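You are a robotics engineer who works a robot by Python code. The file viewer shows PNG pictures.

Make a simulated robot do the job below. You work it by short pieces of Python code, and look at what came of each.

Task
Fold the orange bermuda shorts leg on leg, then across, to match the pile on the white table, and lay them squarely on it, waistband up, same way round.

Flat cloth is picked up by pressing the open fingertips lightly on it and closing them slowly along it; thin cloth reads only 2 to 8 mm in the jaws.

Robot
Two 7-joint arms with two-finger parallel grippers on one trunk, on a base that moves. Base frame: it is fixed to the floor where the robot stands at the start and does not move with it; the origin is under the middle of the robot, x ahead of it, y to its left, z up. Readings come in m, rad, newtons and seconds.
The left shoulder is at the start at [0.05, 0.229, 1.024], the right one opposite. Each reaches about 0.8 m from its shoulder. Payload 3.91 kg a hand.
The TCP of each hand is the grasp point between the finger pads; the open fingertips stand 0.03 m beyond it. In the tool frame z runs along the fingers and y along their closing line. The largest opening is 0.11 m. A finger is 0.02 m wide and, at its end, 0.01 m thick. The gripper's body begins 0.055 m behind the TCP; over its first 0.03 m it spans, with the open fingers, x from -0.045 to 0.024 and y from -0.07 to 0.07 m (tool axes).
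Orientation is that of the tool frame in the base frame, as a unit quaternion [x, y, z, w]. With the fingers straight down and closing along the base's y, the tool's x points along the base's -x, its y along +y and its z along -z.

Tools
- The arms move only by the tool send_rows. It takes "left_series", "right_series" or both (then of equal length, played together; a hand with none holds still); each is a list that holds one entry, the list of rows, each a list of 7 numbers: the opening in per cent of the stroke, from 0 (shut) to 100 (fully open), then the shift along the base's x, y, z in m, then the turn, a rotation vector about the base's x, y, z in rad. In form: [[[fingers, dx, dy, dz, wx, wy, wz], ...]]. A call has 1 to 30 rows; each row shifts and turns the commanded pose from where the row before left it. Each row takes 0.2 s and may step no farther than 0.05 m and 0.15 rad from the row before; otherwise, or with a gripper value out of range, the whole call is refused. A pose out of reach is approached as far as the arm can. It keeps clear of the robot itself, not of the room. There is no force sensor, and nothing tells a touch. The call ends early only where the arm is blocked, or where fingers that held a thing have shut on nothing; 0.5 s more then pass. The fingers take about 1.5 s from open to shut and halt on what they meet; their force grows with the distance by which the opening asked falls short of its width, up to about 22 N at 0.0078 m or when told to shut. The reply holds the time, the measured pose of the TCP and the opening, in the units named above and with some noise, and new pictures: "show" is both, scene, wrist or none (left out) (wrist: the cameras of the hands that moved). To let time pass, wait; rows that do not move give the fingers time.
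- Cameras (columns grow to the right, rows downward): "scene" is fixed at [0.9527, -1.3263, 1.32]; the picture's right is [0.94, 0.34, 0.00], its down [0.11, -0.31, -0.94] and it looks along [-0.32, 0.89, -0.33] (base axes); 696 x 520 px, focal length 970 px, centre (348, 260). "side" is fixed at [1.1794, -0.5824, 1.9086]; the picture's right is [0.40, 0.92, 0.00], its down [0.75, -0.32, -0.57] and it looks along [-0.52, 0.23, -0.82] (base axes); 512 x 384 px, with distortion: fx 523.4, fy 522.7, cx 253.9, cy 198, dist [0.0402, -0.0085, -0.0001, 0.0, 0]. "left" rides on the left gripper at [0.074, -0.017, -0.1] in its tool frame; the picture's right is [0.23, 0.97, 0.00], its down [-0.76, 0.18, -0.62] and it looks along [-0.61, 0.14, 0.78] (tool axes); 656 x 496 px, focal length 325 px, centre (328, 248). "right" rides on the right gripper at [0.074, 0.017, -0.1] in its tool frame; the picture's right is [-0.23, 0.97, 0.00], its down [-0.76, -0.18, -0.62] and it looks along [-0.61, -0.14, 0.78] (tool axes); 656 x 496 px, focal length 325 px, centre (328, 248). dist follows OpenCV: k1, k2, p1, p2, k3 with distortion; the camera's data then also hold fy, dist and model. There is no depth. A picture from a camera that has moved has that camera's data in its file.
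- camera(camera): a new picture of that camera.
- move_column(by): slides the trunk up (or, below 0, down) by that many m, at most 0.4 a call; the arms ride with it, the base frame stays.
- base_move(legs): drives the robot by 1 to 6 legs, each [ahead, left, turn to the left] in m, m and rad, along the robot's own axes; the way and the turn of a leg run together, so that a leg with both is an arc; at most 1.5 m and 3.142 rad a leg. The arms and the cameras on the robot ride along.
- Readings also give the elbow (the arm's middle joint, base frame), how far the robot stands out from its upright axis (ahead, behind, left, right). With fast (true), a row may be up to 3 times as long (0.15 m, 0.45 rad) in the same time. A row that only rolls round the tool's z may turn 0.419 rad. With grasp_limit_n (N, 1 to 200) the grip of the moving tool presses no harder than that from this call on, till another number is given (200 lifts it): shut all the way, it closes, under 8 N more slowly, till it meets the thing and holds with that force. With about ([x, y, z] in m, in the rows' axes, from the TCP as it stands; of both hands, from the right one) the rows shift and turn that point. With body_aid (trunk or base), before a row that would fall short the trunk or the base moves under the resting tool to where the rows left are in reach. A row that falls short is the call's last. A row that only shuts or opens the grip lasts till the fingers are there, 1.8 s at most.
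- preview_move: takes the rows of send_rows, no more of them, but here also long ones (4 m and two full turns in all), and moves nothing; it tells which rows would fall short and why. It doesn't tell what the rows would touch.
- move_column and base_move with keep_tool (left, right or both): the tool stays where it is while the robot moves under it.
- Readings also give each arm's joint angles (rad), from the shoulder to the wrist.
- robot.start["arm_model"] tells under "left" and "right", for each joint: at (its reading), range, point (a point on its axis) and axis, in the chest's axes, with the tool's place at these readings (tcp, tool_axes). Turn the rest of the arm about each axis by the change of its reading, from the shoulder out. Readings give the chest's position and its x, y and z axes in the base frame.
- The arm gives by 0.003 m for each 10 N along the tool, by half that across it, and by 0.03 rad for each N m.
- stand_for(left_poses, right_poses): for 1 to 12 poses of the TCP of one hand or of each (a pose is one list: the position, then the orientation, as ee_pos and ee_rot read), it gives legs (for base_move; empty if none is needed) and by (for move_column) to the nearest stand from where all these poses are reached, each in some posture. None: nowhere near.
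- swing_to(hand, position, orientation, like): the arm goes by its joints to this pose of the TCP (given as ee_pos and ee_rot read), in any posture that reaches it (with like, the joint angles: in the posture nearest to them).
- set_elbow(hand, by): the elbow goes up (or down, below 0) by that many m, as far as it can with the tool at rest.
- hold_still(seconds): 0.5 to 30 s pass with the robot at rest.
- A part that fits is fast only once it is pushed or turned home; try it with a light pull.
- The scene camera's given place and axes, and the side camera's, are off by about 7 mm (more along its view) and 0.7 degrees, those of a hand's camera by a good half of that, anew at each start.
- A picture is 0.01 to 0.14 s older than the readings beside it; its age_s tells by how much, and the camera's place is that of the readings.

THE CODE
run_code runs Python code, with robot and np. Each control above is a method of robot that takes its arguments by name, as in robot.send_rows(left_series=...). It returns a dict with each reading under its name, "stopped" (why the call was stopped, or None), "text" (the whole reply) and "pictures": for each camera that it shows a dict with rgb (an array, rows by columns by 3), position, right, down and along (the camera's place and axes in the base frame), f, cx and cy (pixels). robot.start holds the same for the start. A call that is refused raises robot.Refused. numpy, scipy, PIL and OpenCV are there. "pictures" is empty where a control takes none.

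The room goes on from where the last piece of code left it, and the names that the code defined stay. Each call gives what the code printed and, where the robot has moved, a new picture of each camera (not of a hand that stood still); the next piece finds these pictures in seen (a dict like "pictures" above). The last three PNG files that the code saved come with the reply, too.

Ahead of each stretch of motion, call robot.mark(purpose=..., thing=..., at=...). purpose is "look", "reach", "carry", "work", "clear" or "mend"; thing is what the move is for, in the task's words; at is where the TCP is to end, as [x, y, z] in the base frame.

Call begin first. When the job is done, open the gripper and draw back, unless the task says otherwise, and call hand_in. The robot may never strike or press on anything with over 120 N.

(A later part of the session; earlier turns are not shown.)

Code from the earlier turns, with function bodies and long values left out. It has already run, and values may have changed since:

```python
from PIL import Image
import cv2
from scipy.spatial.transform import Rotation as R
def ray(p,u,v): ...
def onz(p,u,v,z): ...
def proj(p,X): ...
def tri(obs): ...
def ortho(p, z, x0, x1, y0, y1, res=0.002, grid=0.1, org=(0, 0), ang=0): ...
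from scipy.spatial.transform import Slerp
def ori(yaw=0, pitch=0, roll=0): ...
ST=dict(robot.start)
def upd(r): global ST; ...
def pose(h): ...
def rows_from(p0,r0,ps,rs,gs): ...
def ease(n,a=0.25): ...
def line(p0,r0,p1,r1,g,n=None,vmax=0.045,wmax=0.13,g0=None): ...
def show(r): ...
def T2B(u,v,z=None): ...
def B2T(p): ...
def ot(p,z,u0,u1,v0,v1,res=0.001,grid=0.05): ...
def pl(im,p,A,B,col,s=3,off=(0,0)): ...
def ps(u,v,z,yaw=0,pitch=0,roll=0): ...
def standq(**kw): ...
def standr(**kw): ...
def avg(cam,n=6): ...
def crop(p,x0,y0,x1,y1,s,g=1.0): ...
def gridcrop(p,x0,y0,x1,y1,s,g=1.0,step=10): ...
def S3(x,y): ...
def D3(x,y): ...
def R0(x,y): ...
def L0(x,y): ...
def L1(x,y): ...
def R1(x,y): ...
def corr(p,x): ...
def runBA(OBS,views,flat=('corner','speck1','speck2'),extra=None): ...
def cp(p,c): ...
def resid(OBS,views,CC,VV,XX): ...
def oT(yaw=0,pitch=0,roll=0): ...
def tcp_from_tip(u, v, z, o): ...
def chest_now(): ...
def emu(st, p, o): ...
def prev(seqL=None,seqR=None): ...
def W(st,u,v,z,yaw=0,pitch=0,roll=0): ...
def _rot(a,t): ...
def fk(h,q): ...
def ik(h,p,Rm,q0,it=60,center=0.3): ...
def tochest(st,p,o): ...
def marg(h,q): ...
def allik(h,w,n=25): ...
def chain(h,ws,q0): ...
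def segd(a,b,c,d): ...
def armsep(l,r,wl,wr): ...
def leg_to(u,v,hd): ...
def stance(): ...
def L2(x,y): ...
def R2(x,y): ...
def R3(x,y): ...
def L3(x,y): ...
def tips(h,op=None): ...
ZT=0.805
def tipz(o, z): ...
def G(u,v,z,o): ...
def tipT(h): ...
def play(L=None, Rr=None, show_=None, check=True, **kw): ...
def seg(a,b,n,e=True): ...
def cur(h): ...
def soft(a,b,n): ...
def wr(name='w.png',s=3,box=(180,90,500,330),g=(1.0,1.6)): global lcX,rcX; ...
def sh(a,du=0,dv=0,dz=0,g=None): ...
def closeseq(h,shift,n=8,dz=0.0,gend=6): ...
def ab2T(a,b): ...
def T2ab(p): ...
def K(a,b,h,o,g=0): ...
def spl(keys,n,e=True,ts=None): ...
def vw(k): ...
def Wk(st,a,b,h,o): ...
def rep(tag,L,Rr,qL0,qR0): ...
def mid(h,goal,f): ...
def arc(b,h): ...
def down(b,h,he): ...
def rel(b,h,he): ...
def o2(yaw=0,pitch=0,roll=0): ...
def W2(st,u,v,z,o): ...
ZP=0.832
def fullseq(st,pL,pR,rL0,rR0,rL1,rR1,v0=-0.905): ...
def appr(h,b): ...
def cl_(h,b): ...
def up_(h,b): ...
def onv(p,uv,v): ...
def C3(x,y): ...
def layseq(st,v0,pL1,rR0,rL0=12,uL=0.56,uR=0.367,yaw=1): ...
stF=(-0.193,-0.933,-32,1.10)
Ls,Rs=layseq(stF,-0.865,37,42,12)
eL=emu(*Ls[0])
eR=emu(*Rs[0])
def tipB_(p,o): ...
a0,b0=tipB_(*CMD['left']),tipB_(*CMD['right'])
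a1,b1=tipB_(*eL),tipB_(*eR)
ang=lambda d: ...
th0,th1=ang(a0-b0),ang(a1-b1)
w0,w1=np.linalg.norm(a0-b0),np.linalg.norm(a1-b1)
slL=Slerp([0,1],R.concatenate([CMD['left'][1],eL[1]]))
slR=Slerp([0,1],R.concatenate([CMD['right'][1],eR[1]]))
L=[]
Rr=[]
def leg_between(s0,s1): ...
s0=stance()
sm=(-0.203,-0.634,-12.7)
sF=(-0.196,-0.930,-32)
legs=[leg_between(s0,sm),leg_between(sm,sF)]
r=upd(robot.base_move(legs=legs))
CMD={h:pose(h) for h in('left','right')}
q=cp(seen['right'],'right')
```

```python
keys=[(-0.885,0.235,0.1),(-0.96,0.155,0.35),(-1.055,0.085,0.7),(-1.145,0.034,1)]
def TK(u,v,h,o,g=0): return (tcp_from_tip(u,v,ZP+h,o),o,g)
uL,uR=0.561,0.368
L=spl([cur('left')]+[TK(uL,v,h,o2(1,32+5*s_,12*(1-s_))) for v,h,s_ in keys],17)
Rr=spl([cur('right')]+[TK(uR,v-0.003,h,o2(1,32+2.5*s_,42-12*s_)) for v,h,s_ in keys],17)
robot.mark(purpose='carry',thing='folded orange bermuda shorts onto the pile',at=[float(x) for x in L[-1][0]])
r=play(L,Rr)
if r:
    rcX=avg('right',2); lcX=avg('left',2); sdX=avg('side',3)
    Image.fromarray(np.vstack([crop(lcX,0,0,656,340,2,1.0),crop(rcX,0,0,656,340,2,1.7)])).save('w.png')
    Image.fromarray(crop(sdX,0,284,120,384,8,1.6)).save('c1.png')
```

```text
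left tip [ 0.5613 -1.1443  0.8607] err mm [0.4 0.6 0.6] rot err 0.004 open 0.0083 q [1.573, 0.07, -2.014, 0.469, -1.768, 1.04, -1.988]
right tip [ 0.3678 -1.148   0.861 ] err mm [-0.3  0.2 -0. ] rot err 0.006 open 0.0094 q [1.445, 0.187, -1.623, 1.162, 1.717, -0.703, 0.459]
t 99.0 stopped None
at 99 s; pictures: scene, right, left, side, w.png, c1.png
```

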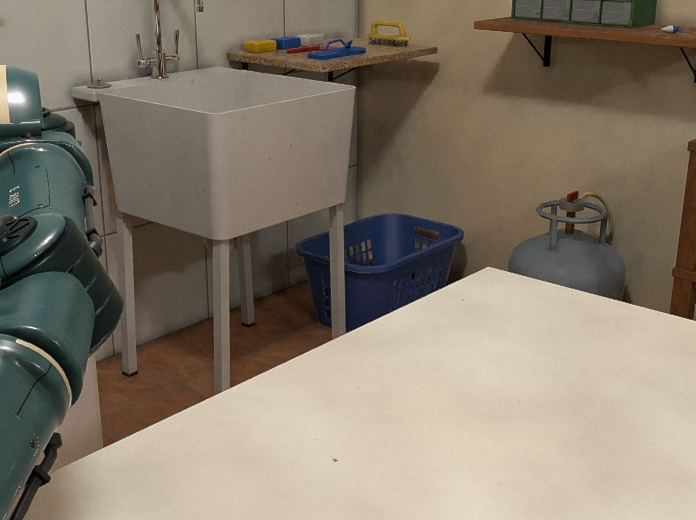

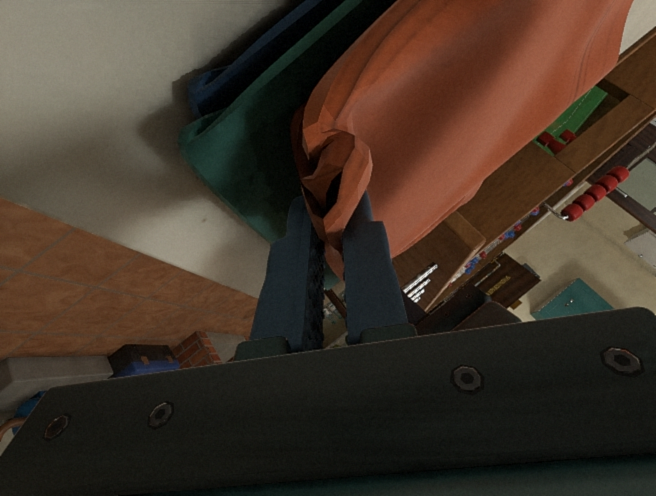

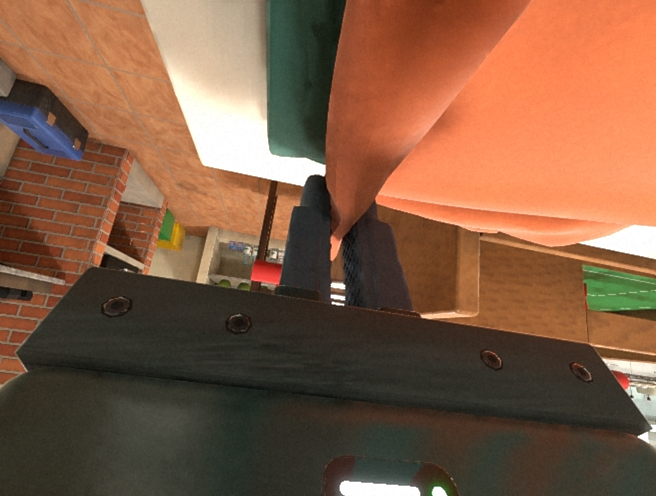

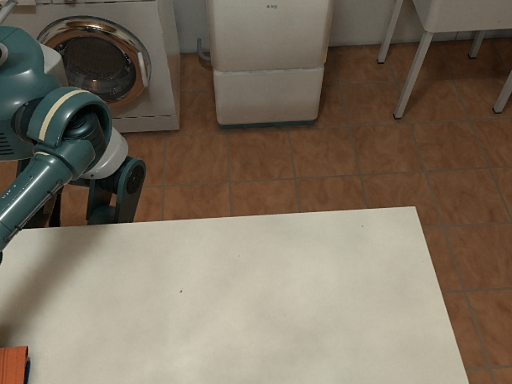

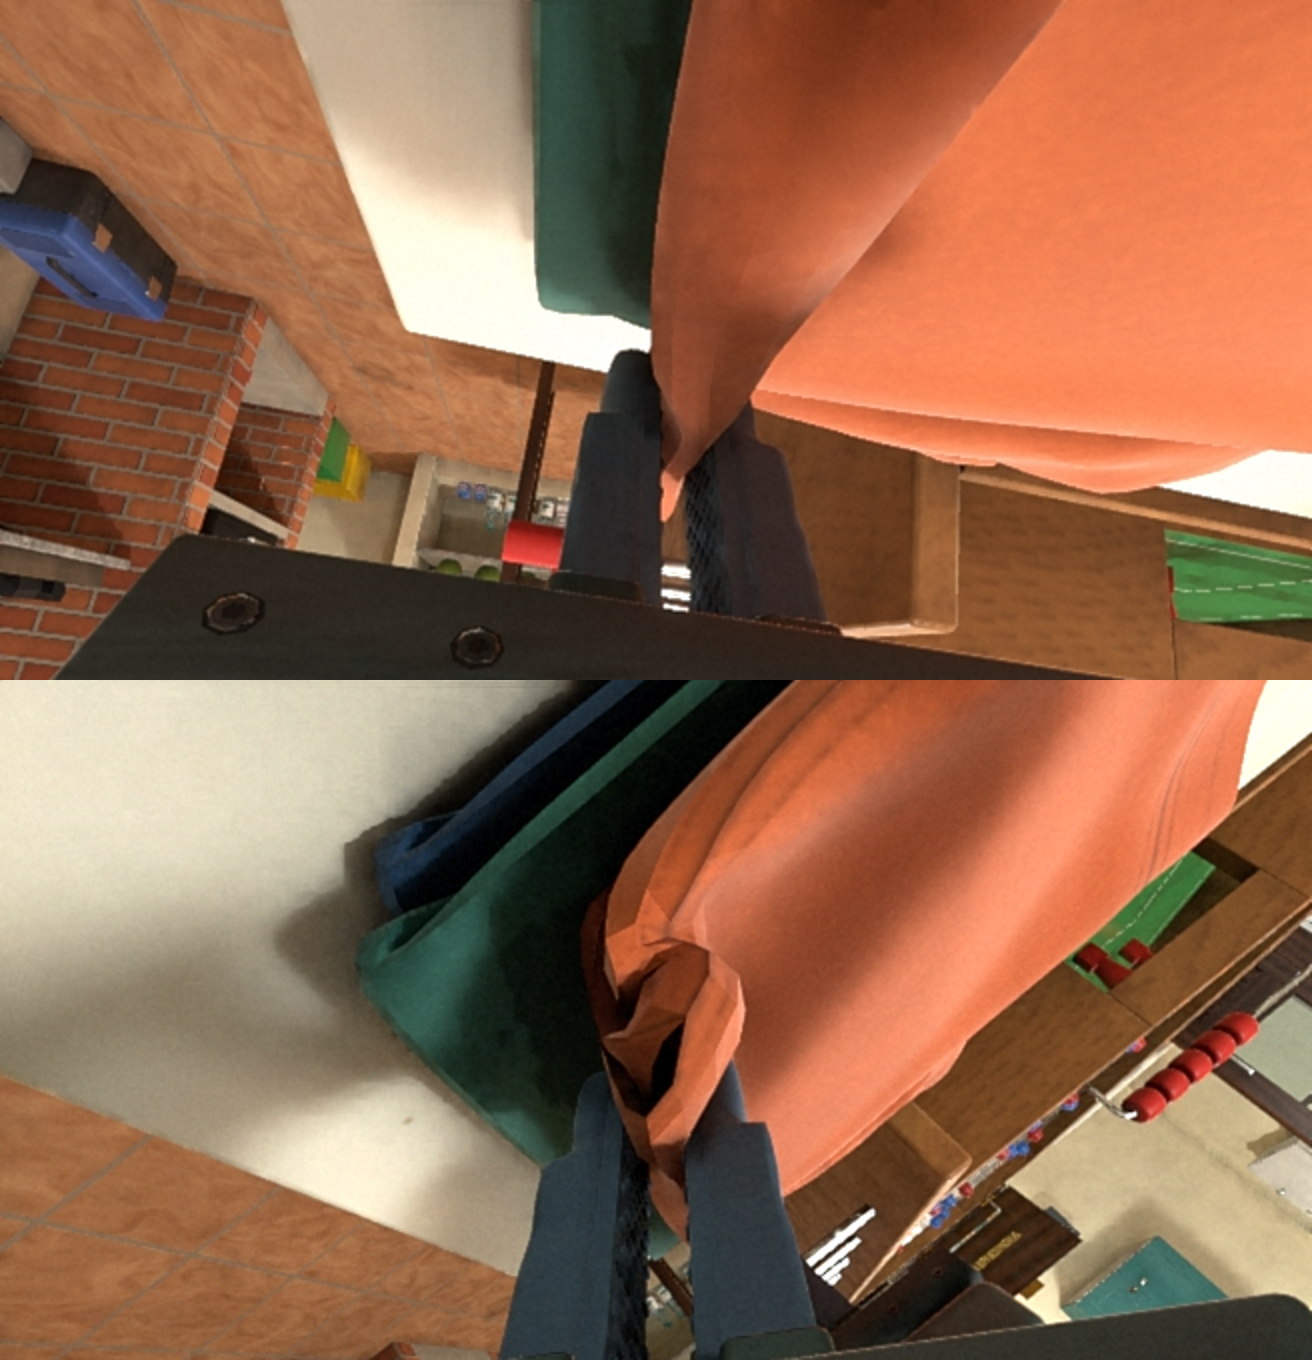

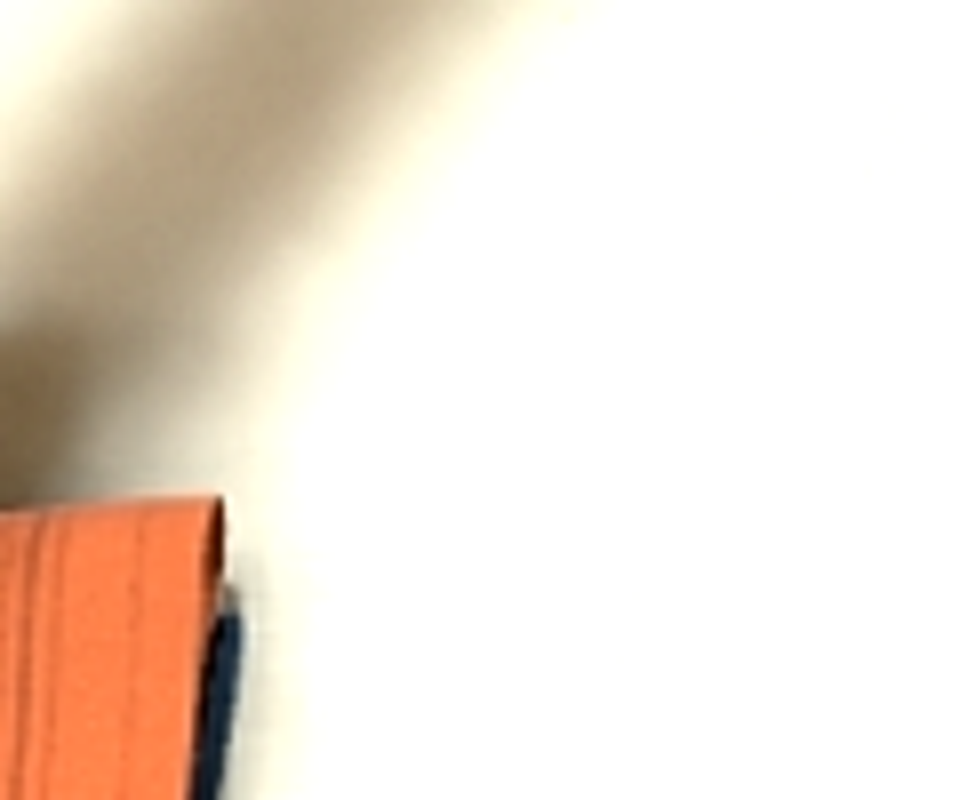

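```python
q=cp(sdX,'side')
for z in (0.835,0.845,0.855): print(z,B2T(onz(q,221/8,284+497/8,z)),B2T(onz(q,190/8,384,z)),B2T(onz(q,0,284+512/8,z)))
print('blue',B2T(onz(q,240/8,284+615/8,0.812)))
q2=cp(rcX,'right')
for uv in [(632,0),(618,62),(480,190)]: print(uv,B2T(onz(q2,*uv,0.85)),B2T(onz(q2,*uv,0.84)))
print('green fold corner',B2T(onz(q2,180,143,0.826)),B2T(onz(cp(lcX,'left'),269,150,0.828)))
```

```text
0.835 [ 0.305  -0.8973  0.835 ] [ 0.3823 -0.8911  0.835 ] [ 0.3045 -0.9529  0.835 ]
0.845 [ 0.3088 -0.8933  0.845 ] [ 0.3854 -0.8871  0.845 ] [ 0.3083 -0.9484  0.845 ]
0.855 [ 0.3127 -0.8892  0.855 ] [ 0.3885 -0.8831  0.855 ] [ 0.3121 -0.9438  0.855 ]
blue [ 0.3284 -0.8961  0.812 ]
(632, 0) [ 0.4388 -0.8855  0.85  ] [ 0.4653 -0.8486  0.84  ]
(618, 62) [ 0.5561 -0.7956  0.85  ] [ 0.5981 -0.7469  0.84  ]
(480, 190) [ 0.6272 -0.9597  0.85  ] [ 0.6785 -0.9326  0.84  ]
green fold corner [ 0.3286 -1.179   0.826 ] [ 0.5991 -1.1809  0.828 ]
at 99 s; pictures: none, as the robot has not moved
```

```python
uL,uR=0.563,0.370
L=seg(cur('left'),TK(uL,-1.157,0.029,o2(1,37,-4)),3); Rr=seg(cur('right'),TK(uR,-1.161,0.029,o2(1,34.5,28)),3)
robot.mark(purpose='carry',thing='folded orange bermuda shorts square on the pile',at=[float(x) for x in L[-1][0]])
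r=play(L,Rr)
if r:
    q=cp(avg('side',2),'side')
    L=spl([cur('left'),TK(uL,-1.166,0.031,o2(1,37,-8),27),TK(uL,-1.180,0.034,o2(1,37,-13),46),TK(uL-0.005,-1.222,0.040,o2(1,37,-24),48),TK(uL-0.03,-1.228,0.10,o2(1,34,-24),55)],11,False,ts=[0,2,4,8,11])
    Rr=spl([cur('right'),TK(uR,-1.170,0.031,o2(1,34,24),27),TK(uR,-1.185,0.031,o2(1,34,17),46),TK(uR,-1.228,0.030,o2(1,33,4),48),TK(uR-0.03,-1.238,0.10,o2(1,28,2),55)],11,False,ts=[0,2,4,8,11])
    robot.mark(purpose='clear',thing='folded orange bermuda shorts on the pile',at=[float(x) for x in L[-1][0]])
    r=play(L,Rr)
    rcX=avg('right',2); lcX=avg('left',2); sdX=avg('side',3)
    Image.fromarray(np.vstack([crop(lcX,0,0,656,340,2,1.0),crop(rcX,0,0,656,340,2,1.7)])).save('w.png')
    Image.fromarray(crop(sdX,0,284,120,384,8,1.6)).save('c1.png')
```

```text
left tip [ 0.563  -1.1566  0.8561] err mm [0.1 0.4 1.1] rot err 0.006 open 0.0083 q [1.553, 0.058, -1.993, 0.431, -1.758, 0.984, -1.974]
right tip [ 0.3701 -1.1609  0.8568] err mm [-0.   0.   0.7] rot err 0.006 open 0.0097 q [1.442, 0.188, -1.62, 1.134, 1.717, -0.719, 0.421]
t 100.1 stopped None
left tip [ 0.533  -1.2276  0.9268] err mm [ 0.1  0.4 -0.1] rot err 0.004 open 0.061 q [1.669, 0.134, -1.888, 0.653, -1.709, 0.871, -1.763]
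right tip [ 0.3399 -1.2379  0.9277] err mm [0.  0.2 0.4] rot err 0.004 open 0.0612 q [1.737, 0.223, -1.752, 1.23, 1.588, -1.037, 0.478]
t 103.4 stopped None
at 103 s; pictures: scene, right, left, side, w.png, c1.png
```

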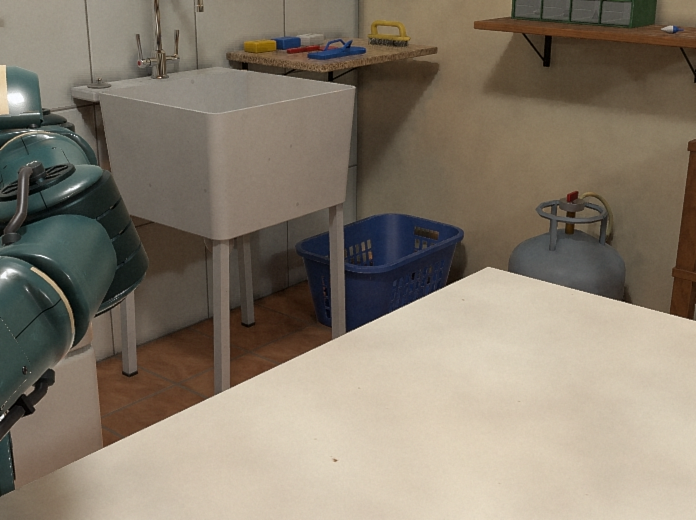

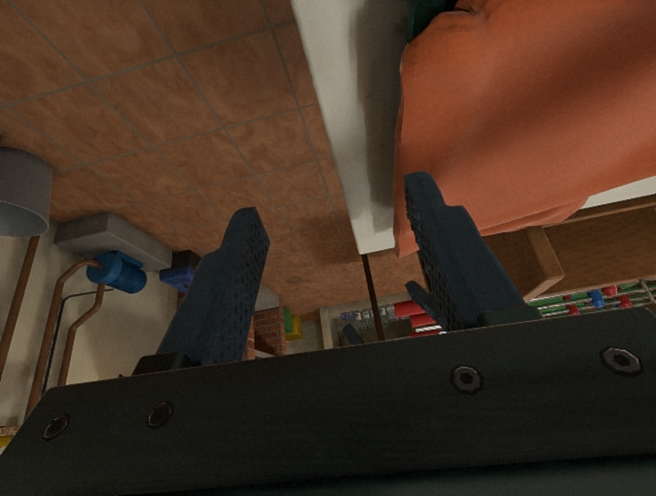

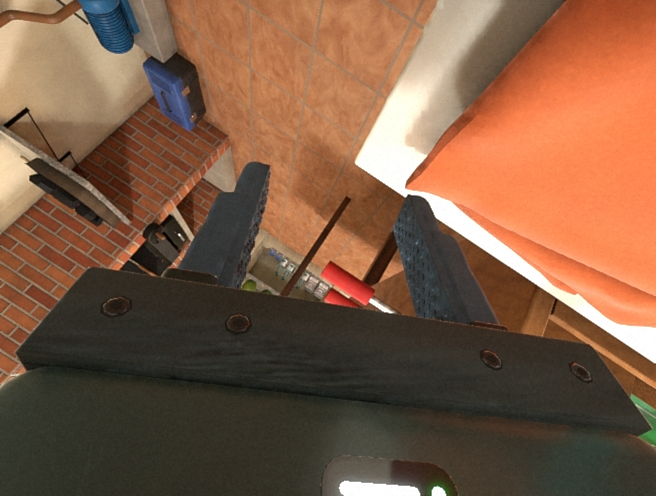

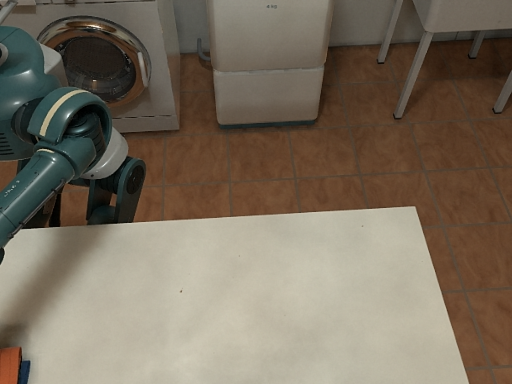

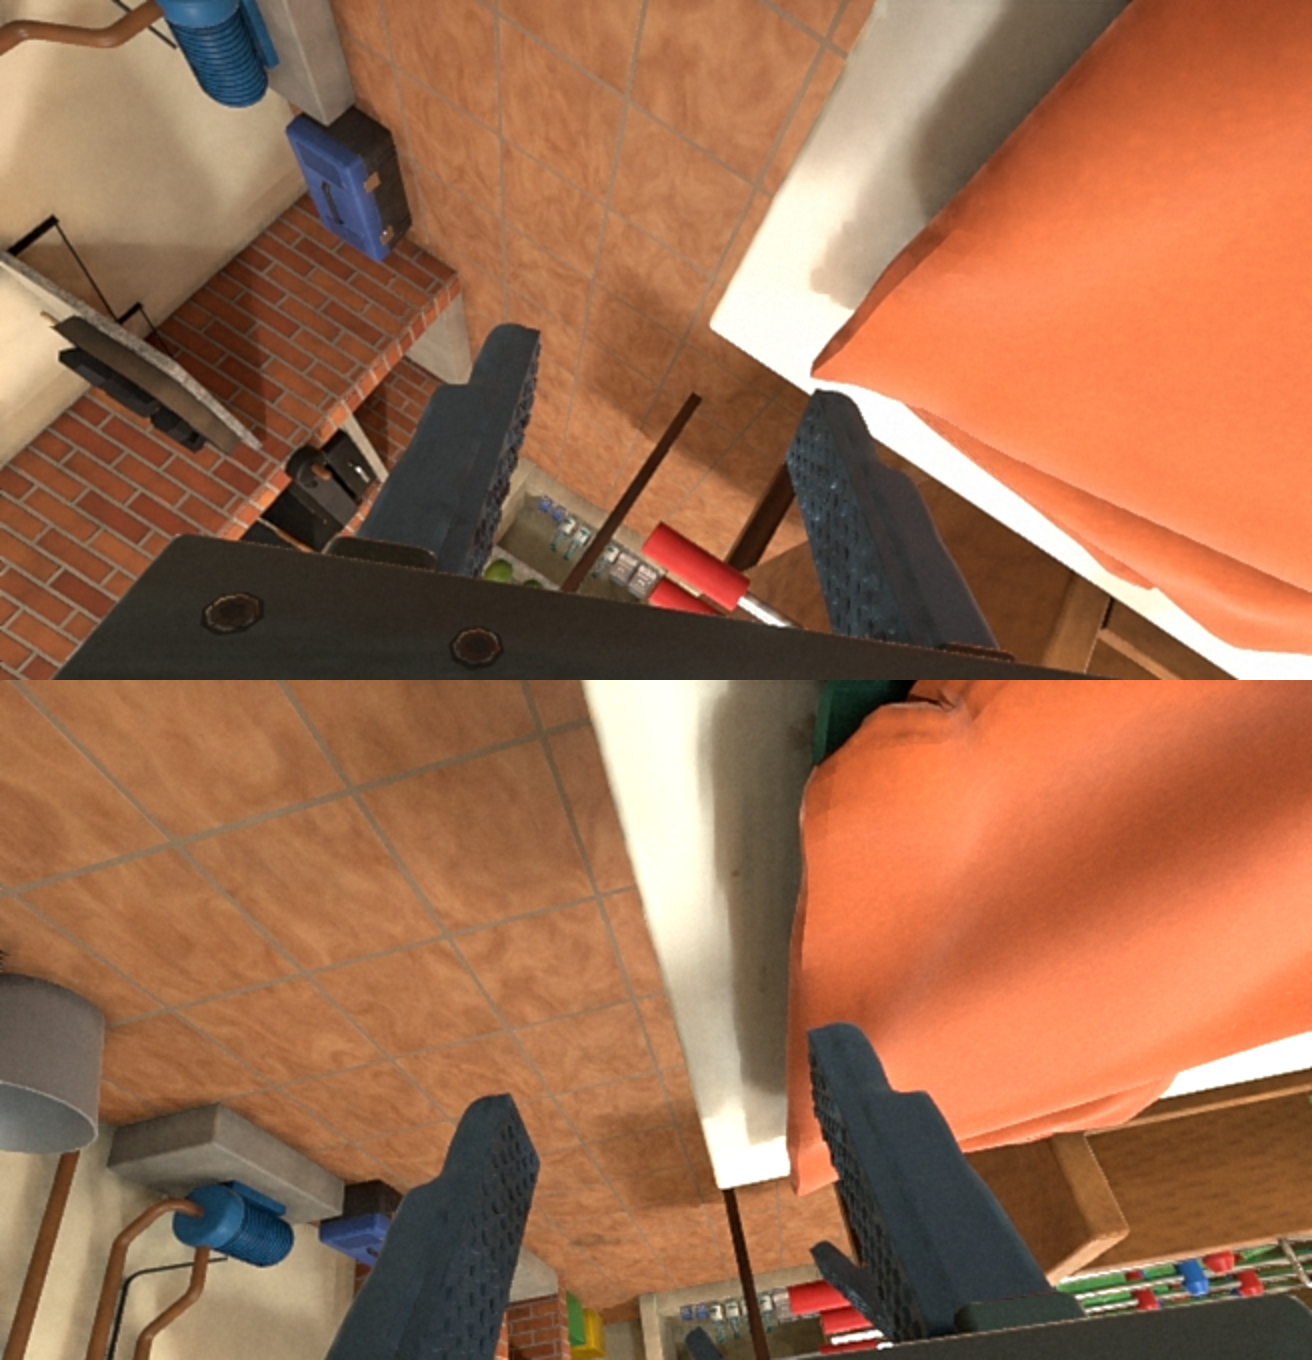

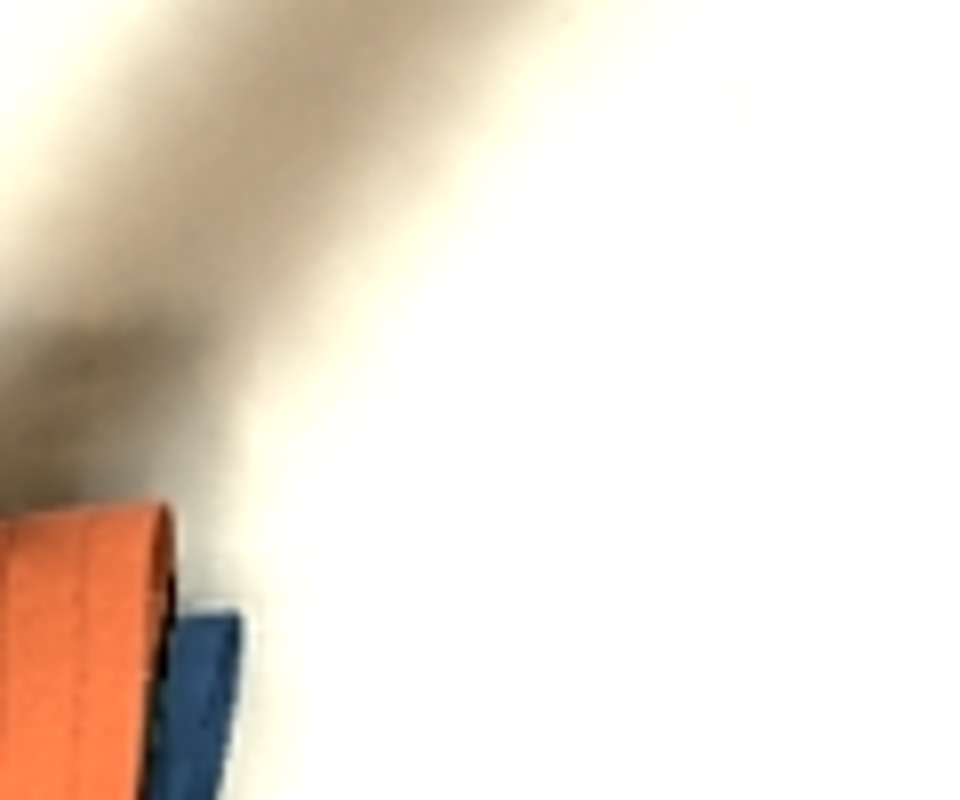

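```python
def camfor(h,p,o):
    ref=seen[h] if h in seen else (lcX if h=='left' else rcX)
    p0,o0=pose(h); D=o*o0.inv(); q=dict(ref)
    q['position']=p+D.apply(np.array(ref['position'])-p0)
    for k in('right','down','along'): q[k]=D.apply(ref[k])
    return q
gL=(T2B(0.28,-0.99,1.14),oT(-12,10),100); gR=(T2B(0.14,-1.33,1.0),oT(48,24),100)
cor=np.array([T2B(u,v,0.85) for u,v in((0.31,-0.9),(0.31,-1.19),(0.62,-1.19),(0.62,-0.9))])
print(proj(camfor('left',gL[0],gL[1]),cor)[0].round(0).tolist(),proj(camfor('right',gR[0],gR[1]),cor)[0].round(0).tolist())
L=seg(cur('left'),gL,13); Rr=seg(cur('right'),gR,13)
robot.mark(purpose='clear',thing='folded orange bermuda shorts on the pile',at=[float(x) for x in gL[0]])
r=play(L,Rr)
if r:
    rcF=avg('right',4); lcF=avg('left',4)
    Image.fromarray(crop(lcF,130,0,530,330,3.3,0.95)).save('c1.png'); Image.fromarray(crop(rcF,130,20,530,350,3.3,1.7)).save('c2.png')
    im=ot(cp(lcF,'left'),0.85,0.24,0.72,-1.28,-0.8,0.0005,0.05)
    gp=np.array([(0.313,-0.912),(0.503,-0.912),(0.507,-0.95),(0.525,-0.98),(0.60,-0.98),(0.615,-0.995),(0.60,-1.14),(0.594,-1.182),(0.324,-1.181)])
    cv2.polylines(im,[np.stack([(-0.8-gp[:,1])/0.0005,(0.72-gp[:,0])/0.0005],1).astype(np.int32).reshape(-1,1,2)],True,(0,255,0),1)
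    Image.fromarray(im).save('c3.png')
```

```text
[[425.0, 60.0], [149.0, 52.0], [219.0, 247.0], [383.0, 254.0]] [[466.0, 265.0], [328.0, 221.0], [230.0, 302.0], [350.0, 317.0]]
left tip [ 0.2855 -0.9914  1.1092] err mm [ 0.2 -0.4  0.5] rot err 0.003 open 0.1099 q [2.311, 0.747, -1.796, 1.745, -1.166, 1.721, -1.826]
right tip [ 0.1479 -1.3211  0.9696] err mm [-0.4 -0.1  1.1] rot err 0.006 open 0.1083 q [1.742, 0.841, -1.573, 1.67, 1.922, -1.326, -0.576]
t 106.4 stopped None
at 106 s; pictures: scene, right, left, side, c1.png, c2.png, c3.png
```

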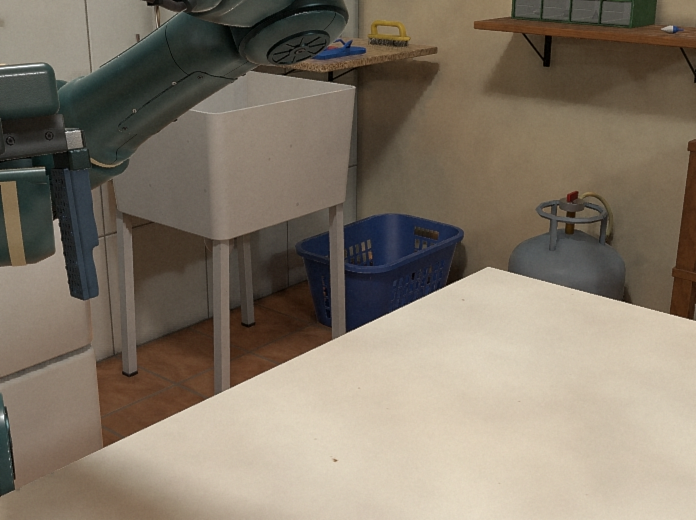

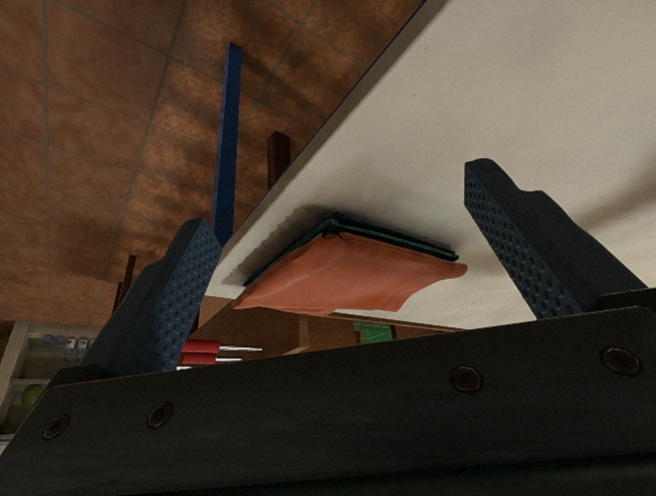

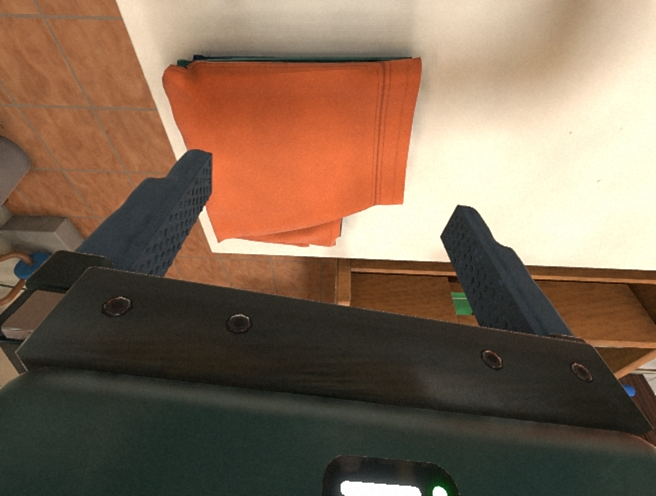

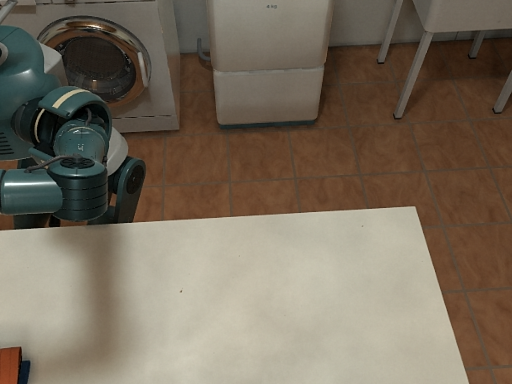

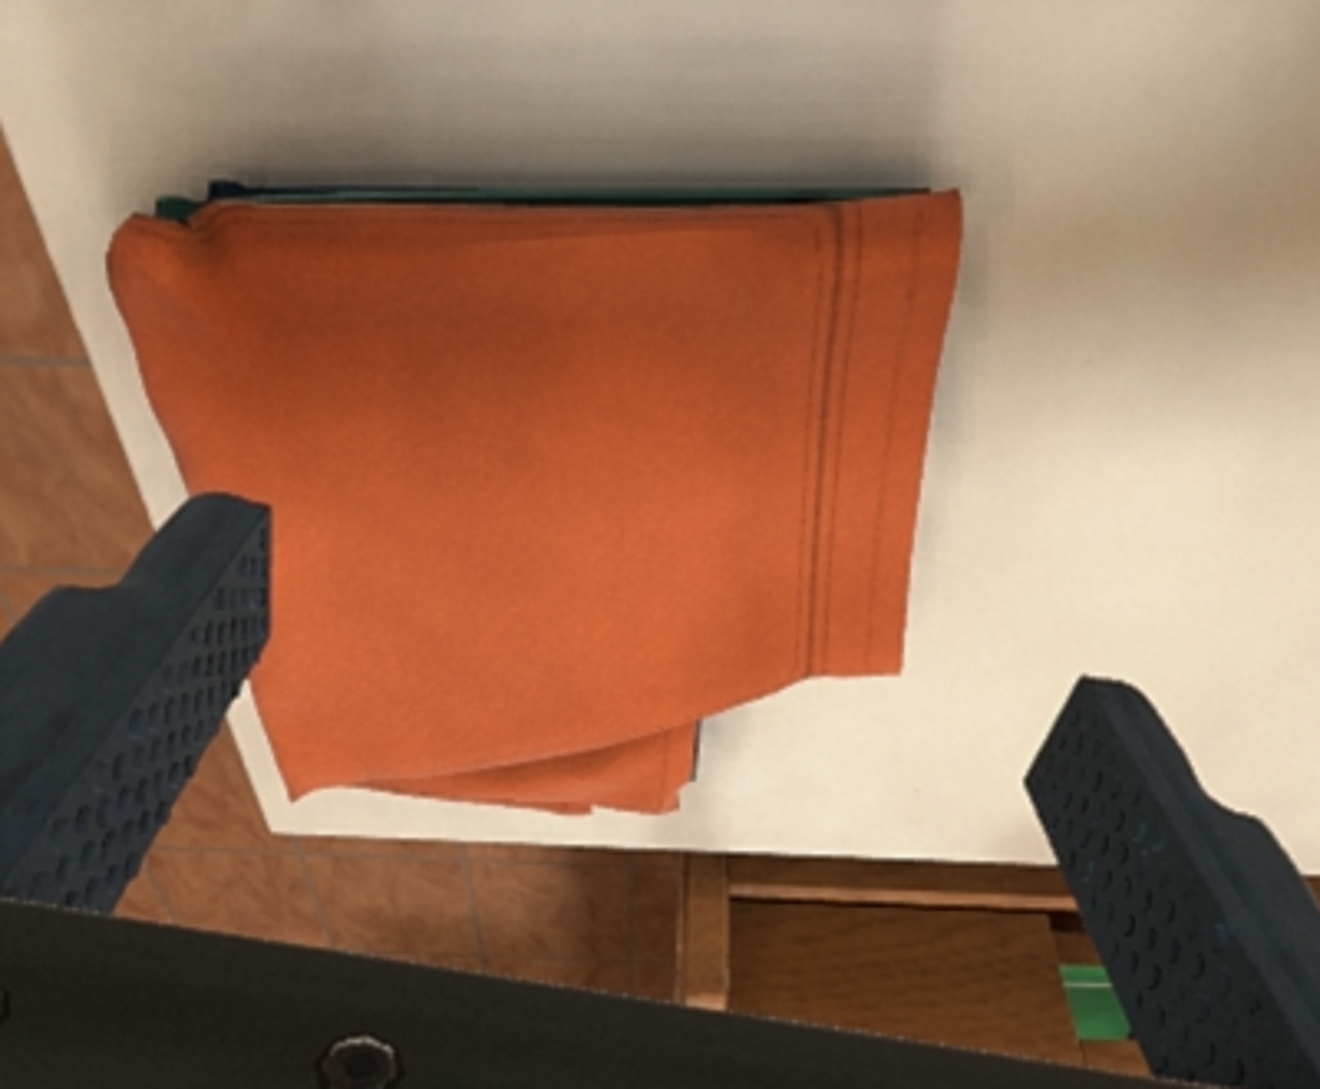

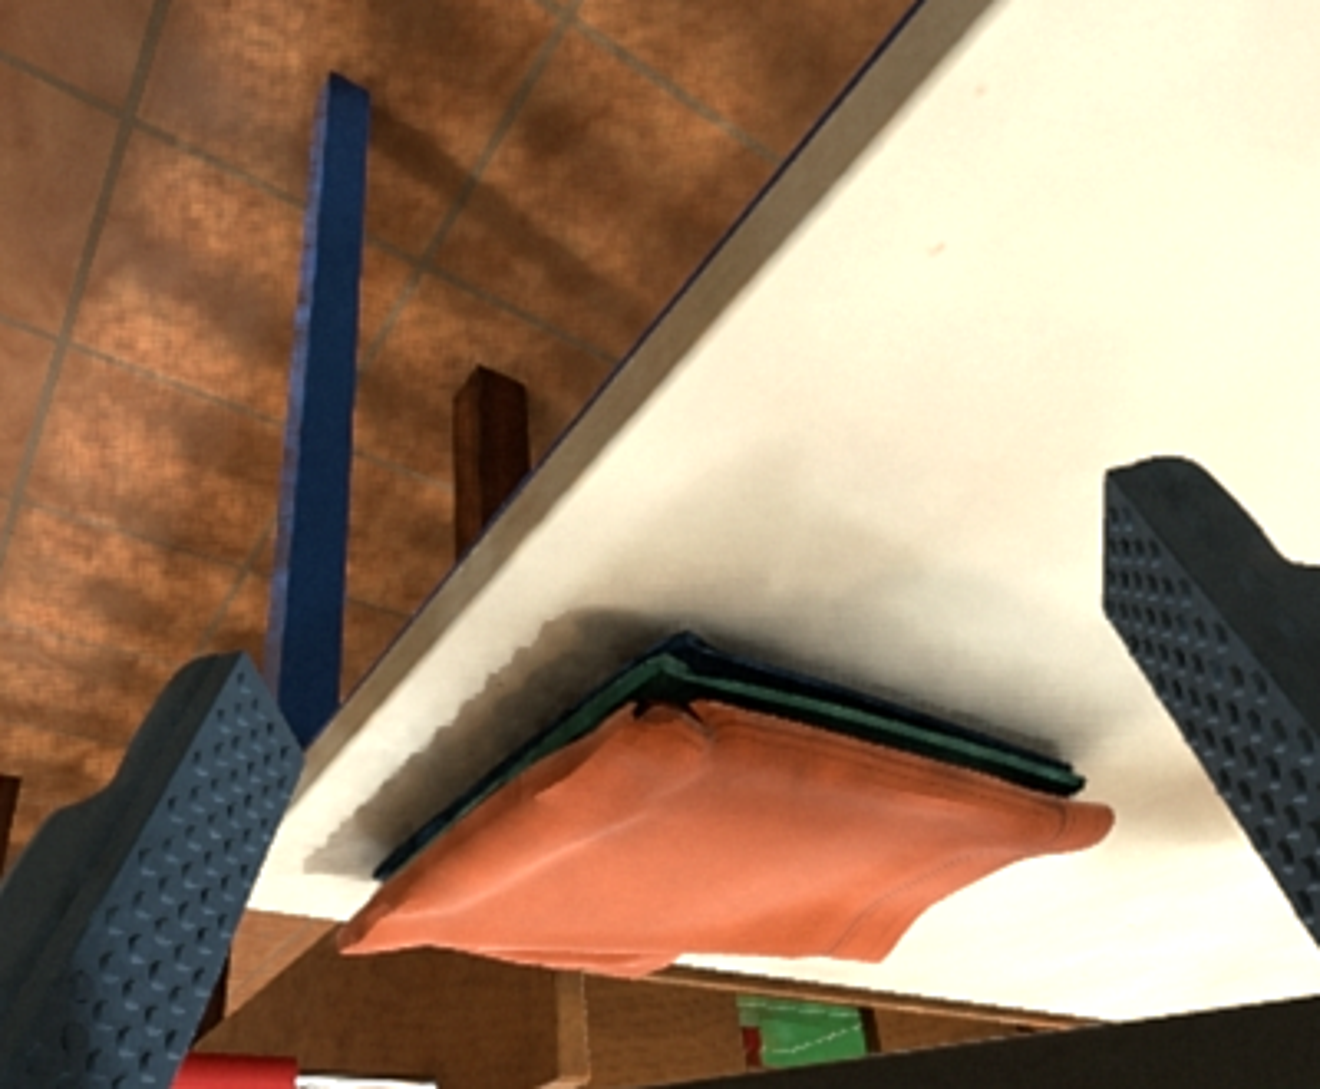

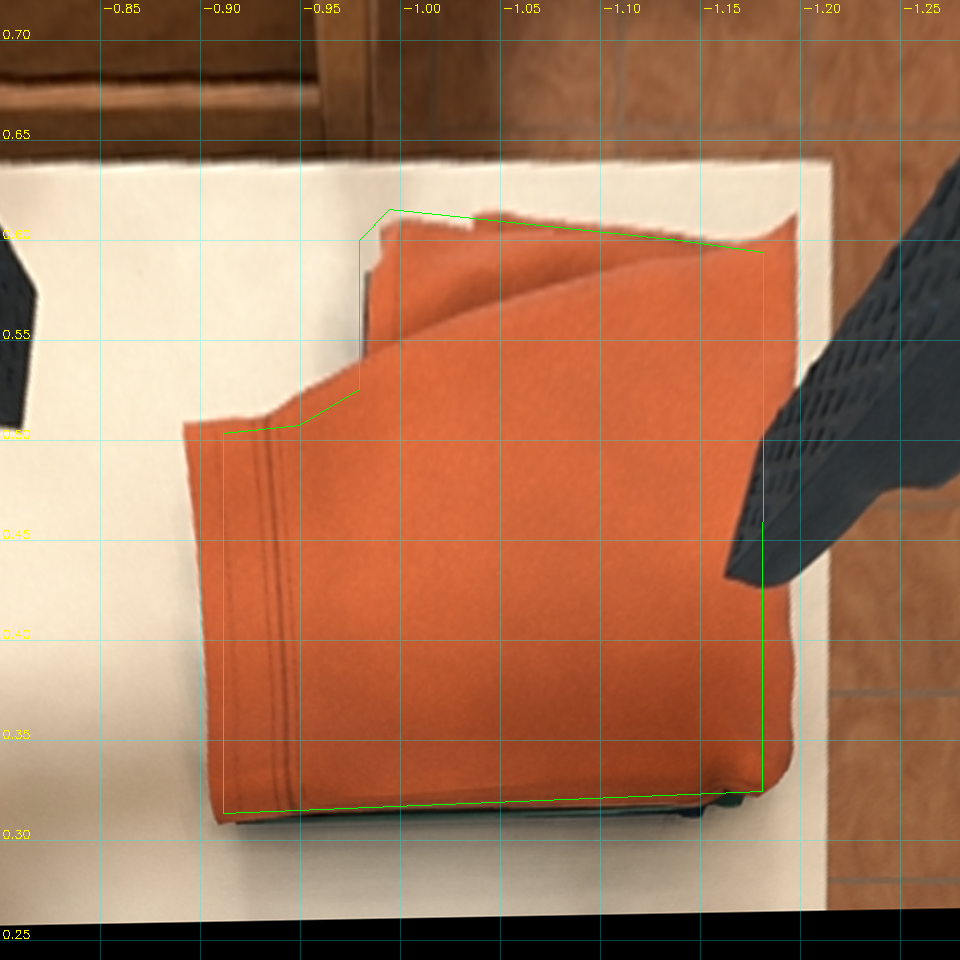

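```python
ql,qr=cp(lcF,'left'),cp(rcF,'right')
FL=lambda x,y:(130+x/3.3,y/3.3); FR=lambda x,y:(130+x/3.3,20+y/3.3)
for n,a,b in [('far fold corner',FL(294,800),FR(339,950)),('waist far corner',FL(902,674),FR(883,961)),('waist near corner',FL(959,190),FR(1113,818)),('near kink',FL(190,222),FR(712,738)),('green corner',FL(158,200),FR(668,658)),('blue corner',FL(212,183),FR(688,634))]:
    X,e=tri([(ql,*a),(qr,*b)]); print(n,B2T(X),e)
print('blue waist corner now',B2T(onz(cp(avg('side',3),'side'),29.8,360.7,0.812)))
Image.fromarray(crop(rcF,220,195,480,330,6,2.2)[::-1,::-1]).save('c1.png')
```

```text
far fold corner [ 0.6039 -1.1917  0.8591] [0.0013, 0.0013]
waist far corner [ 0.488  -0.8946  0.8714] [0.0024, 0.0024]
waist near corner [ 0.3086 -0.9087  0.8521] [0.0006, 0.0006]
near kink [ 0.3217 -1.1563  0.8612] [0.0013, 0.0013]
green corner [ 0.3223 -1.1761  0.8332] [0.0017, 0.0017]
blue corner [ 0.3227 -1.1631  0.8168] [0.0008, 0.0008]
blue waist corner now [ 0.328  -0.8966  0.812 ]
at 106 s; pictures: c1.png
```

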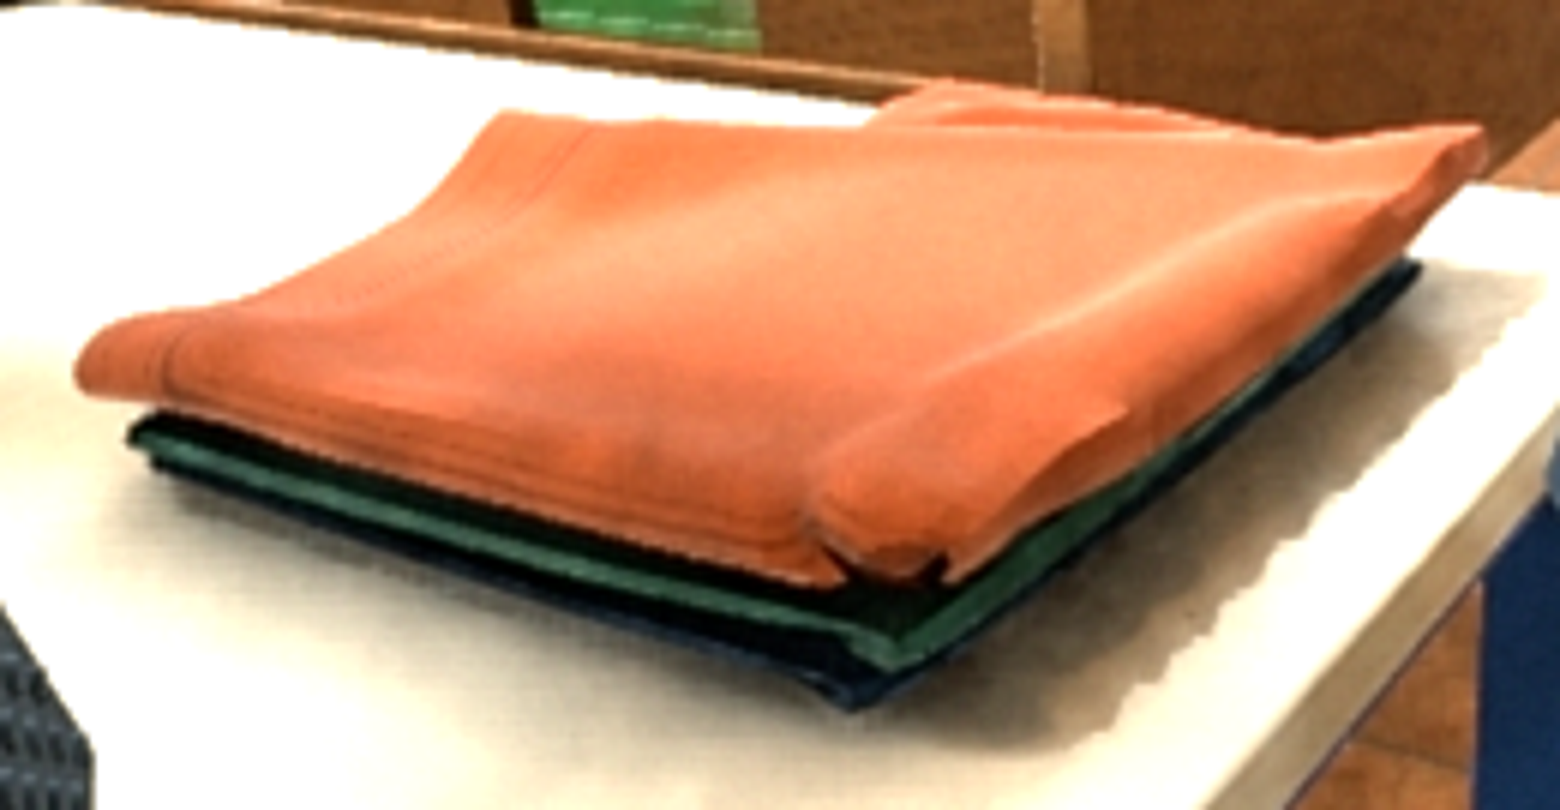

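Request:
hand_in()

```text
Handed in.
```

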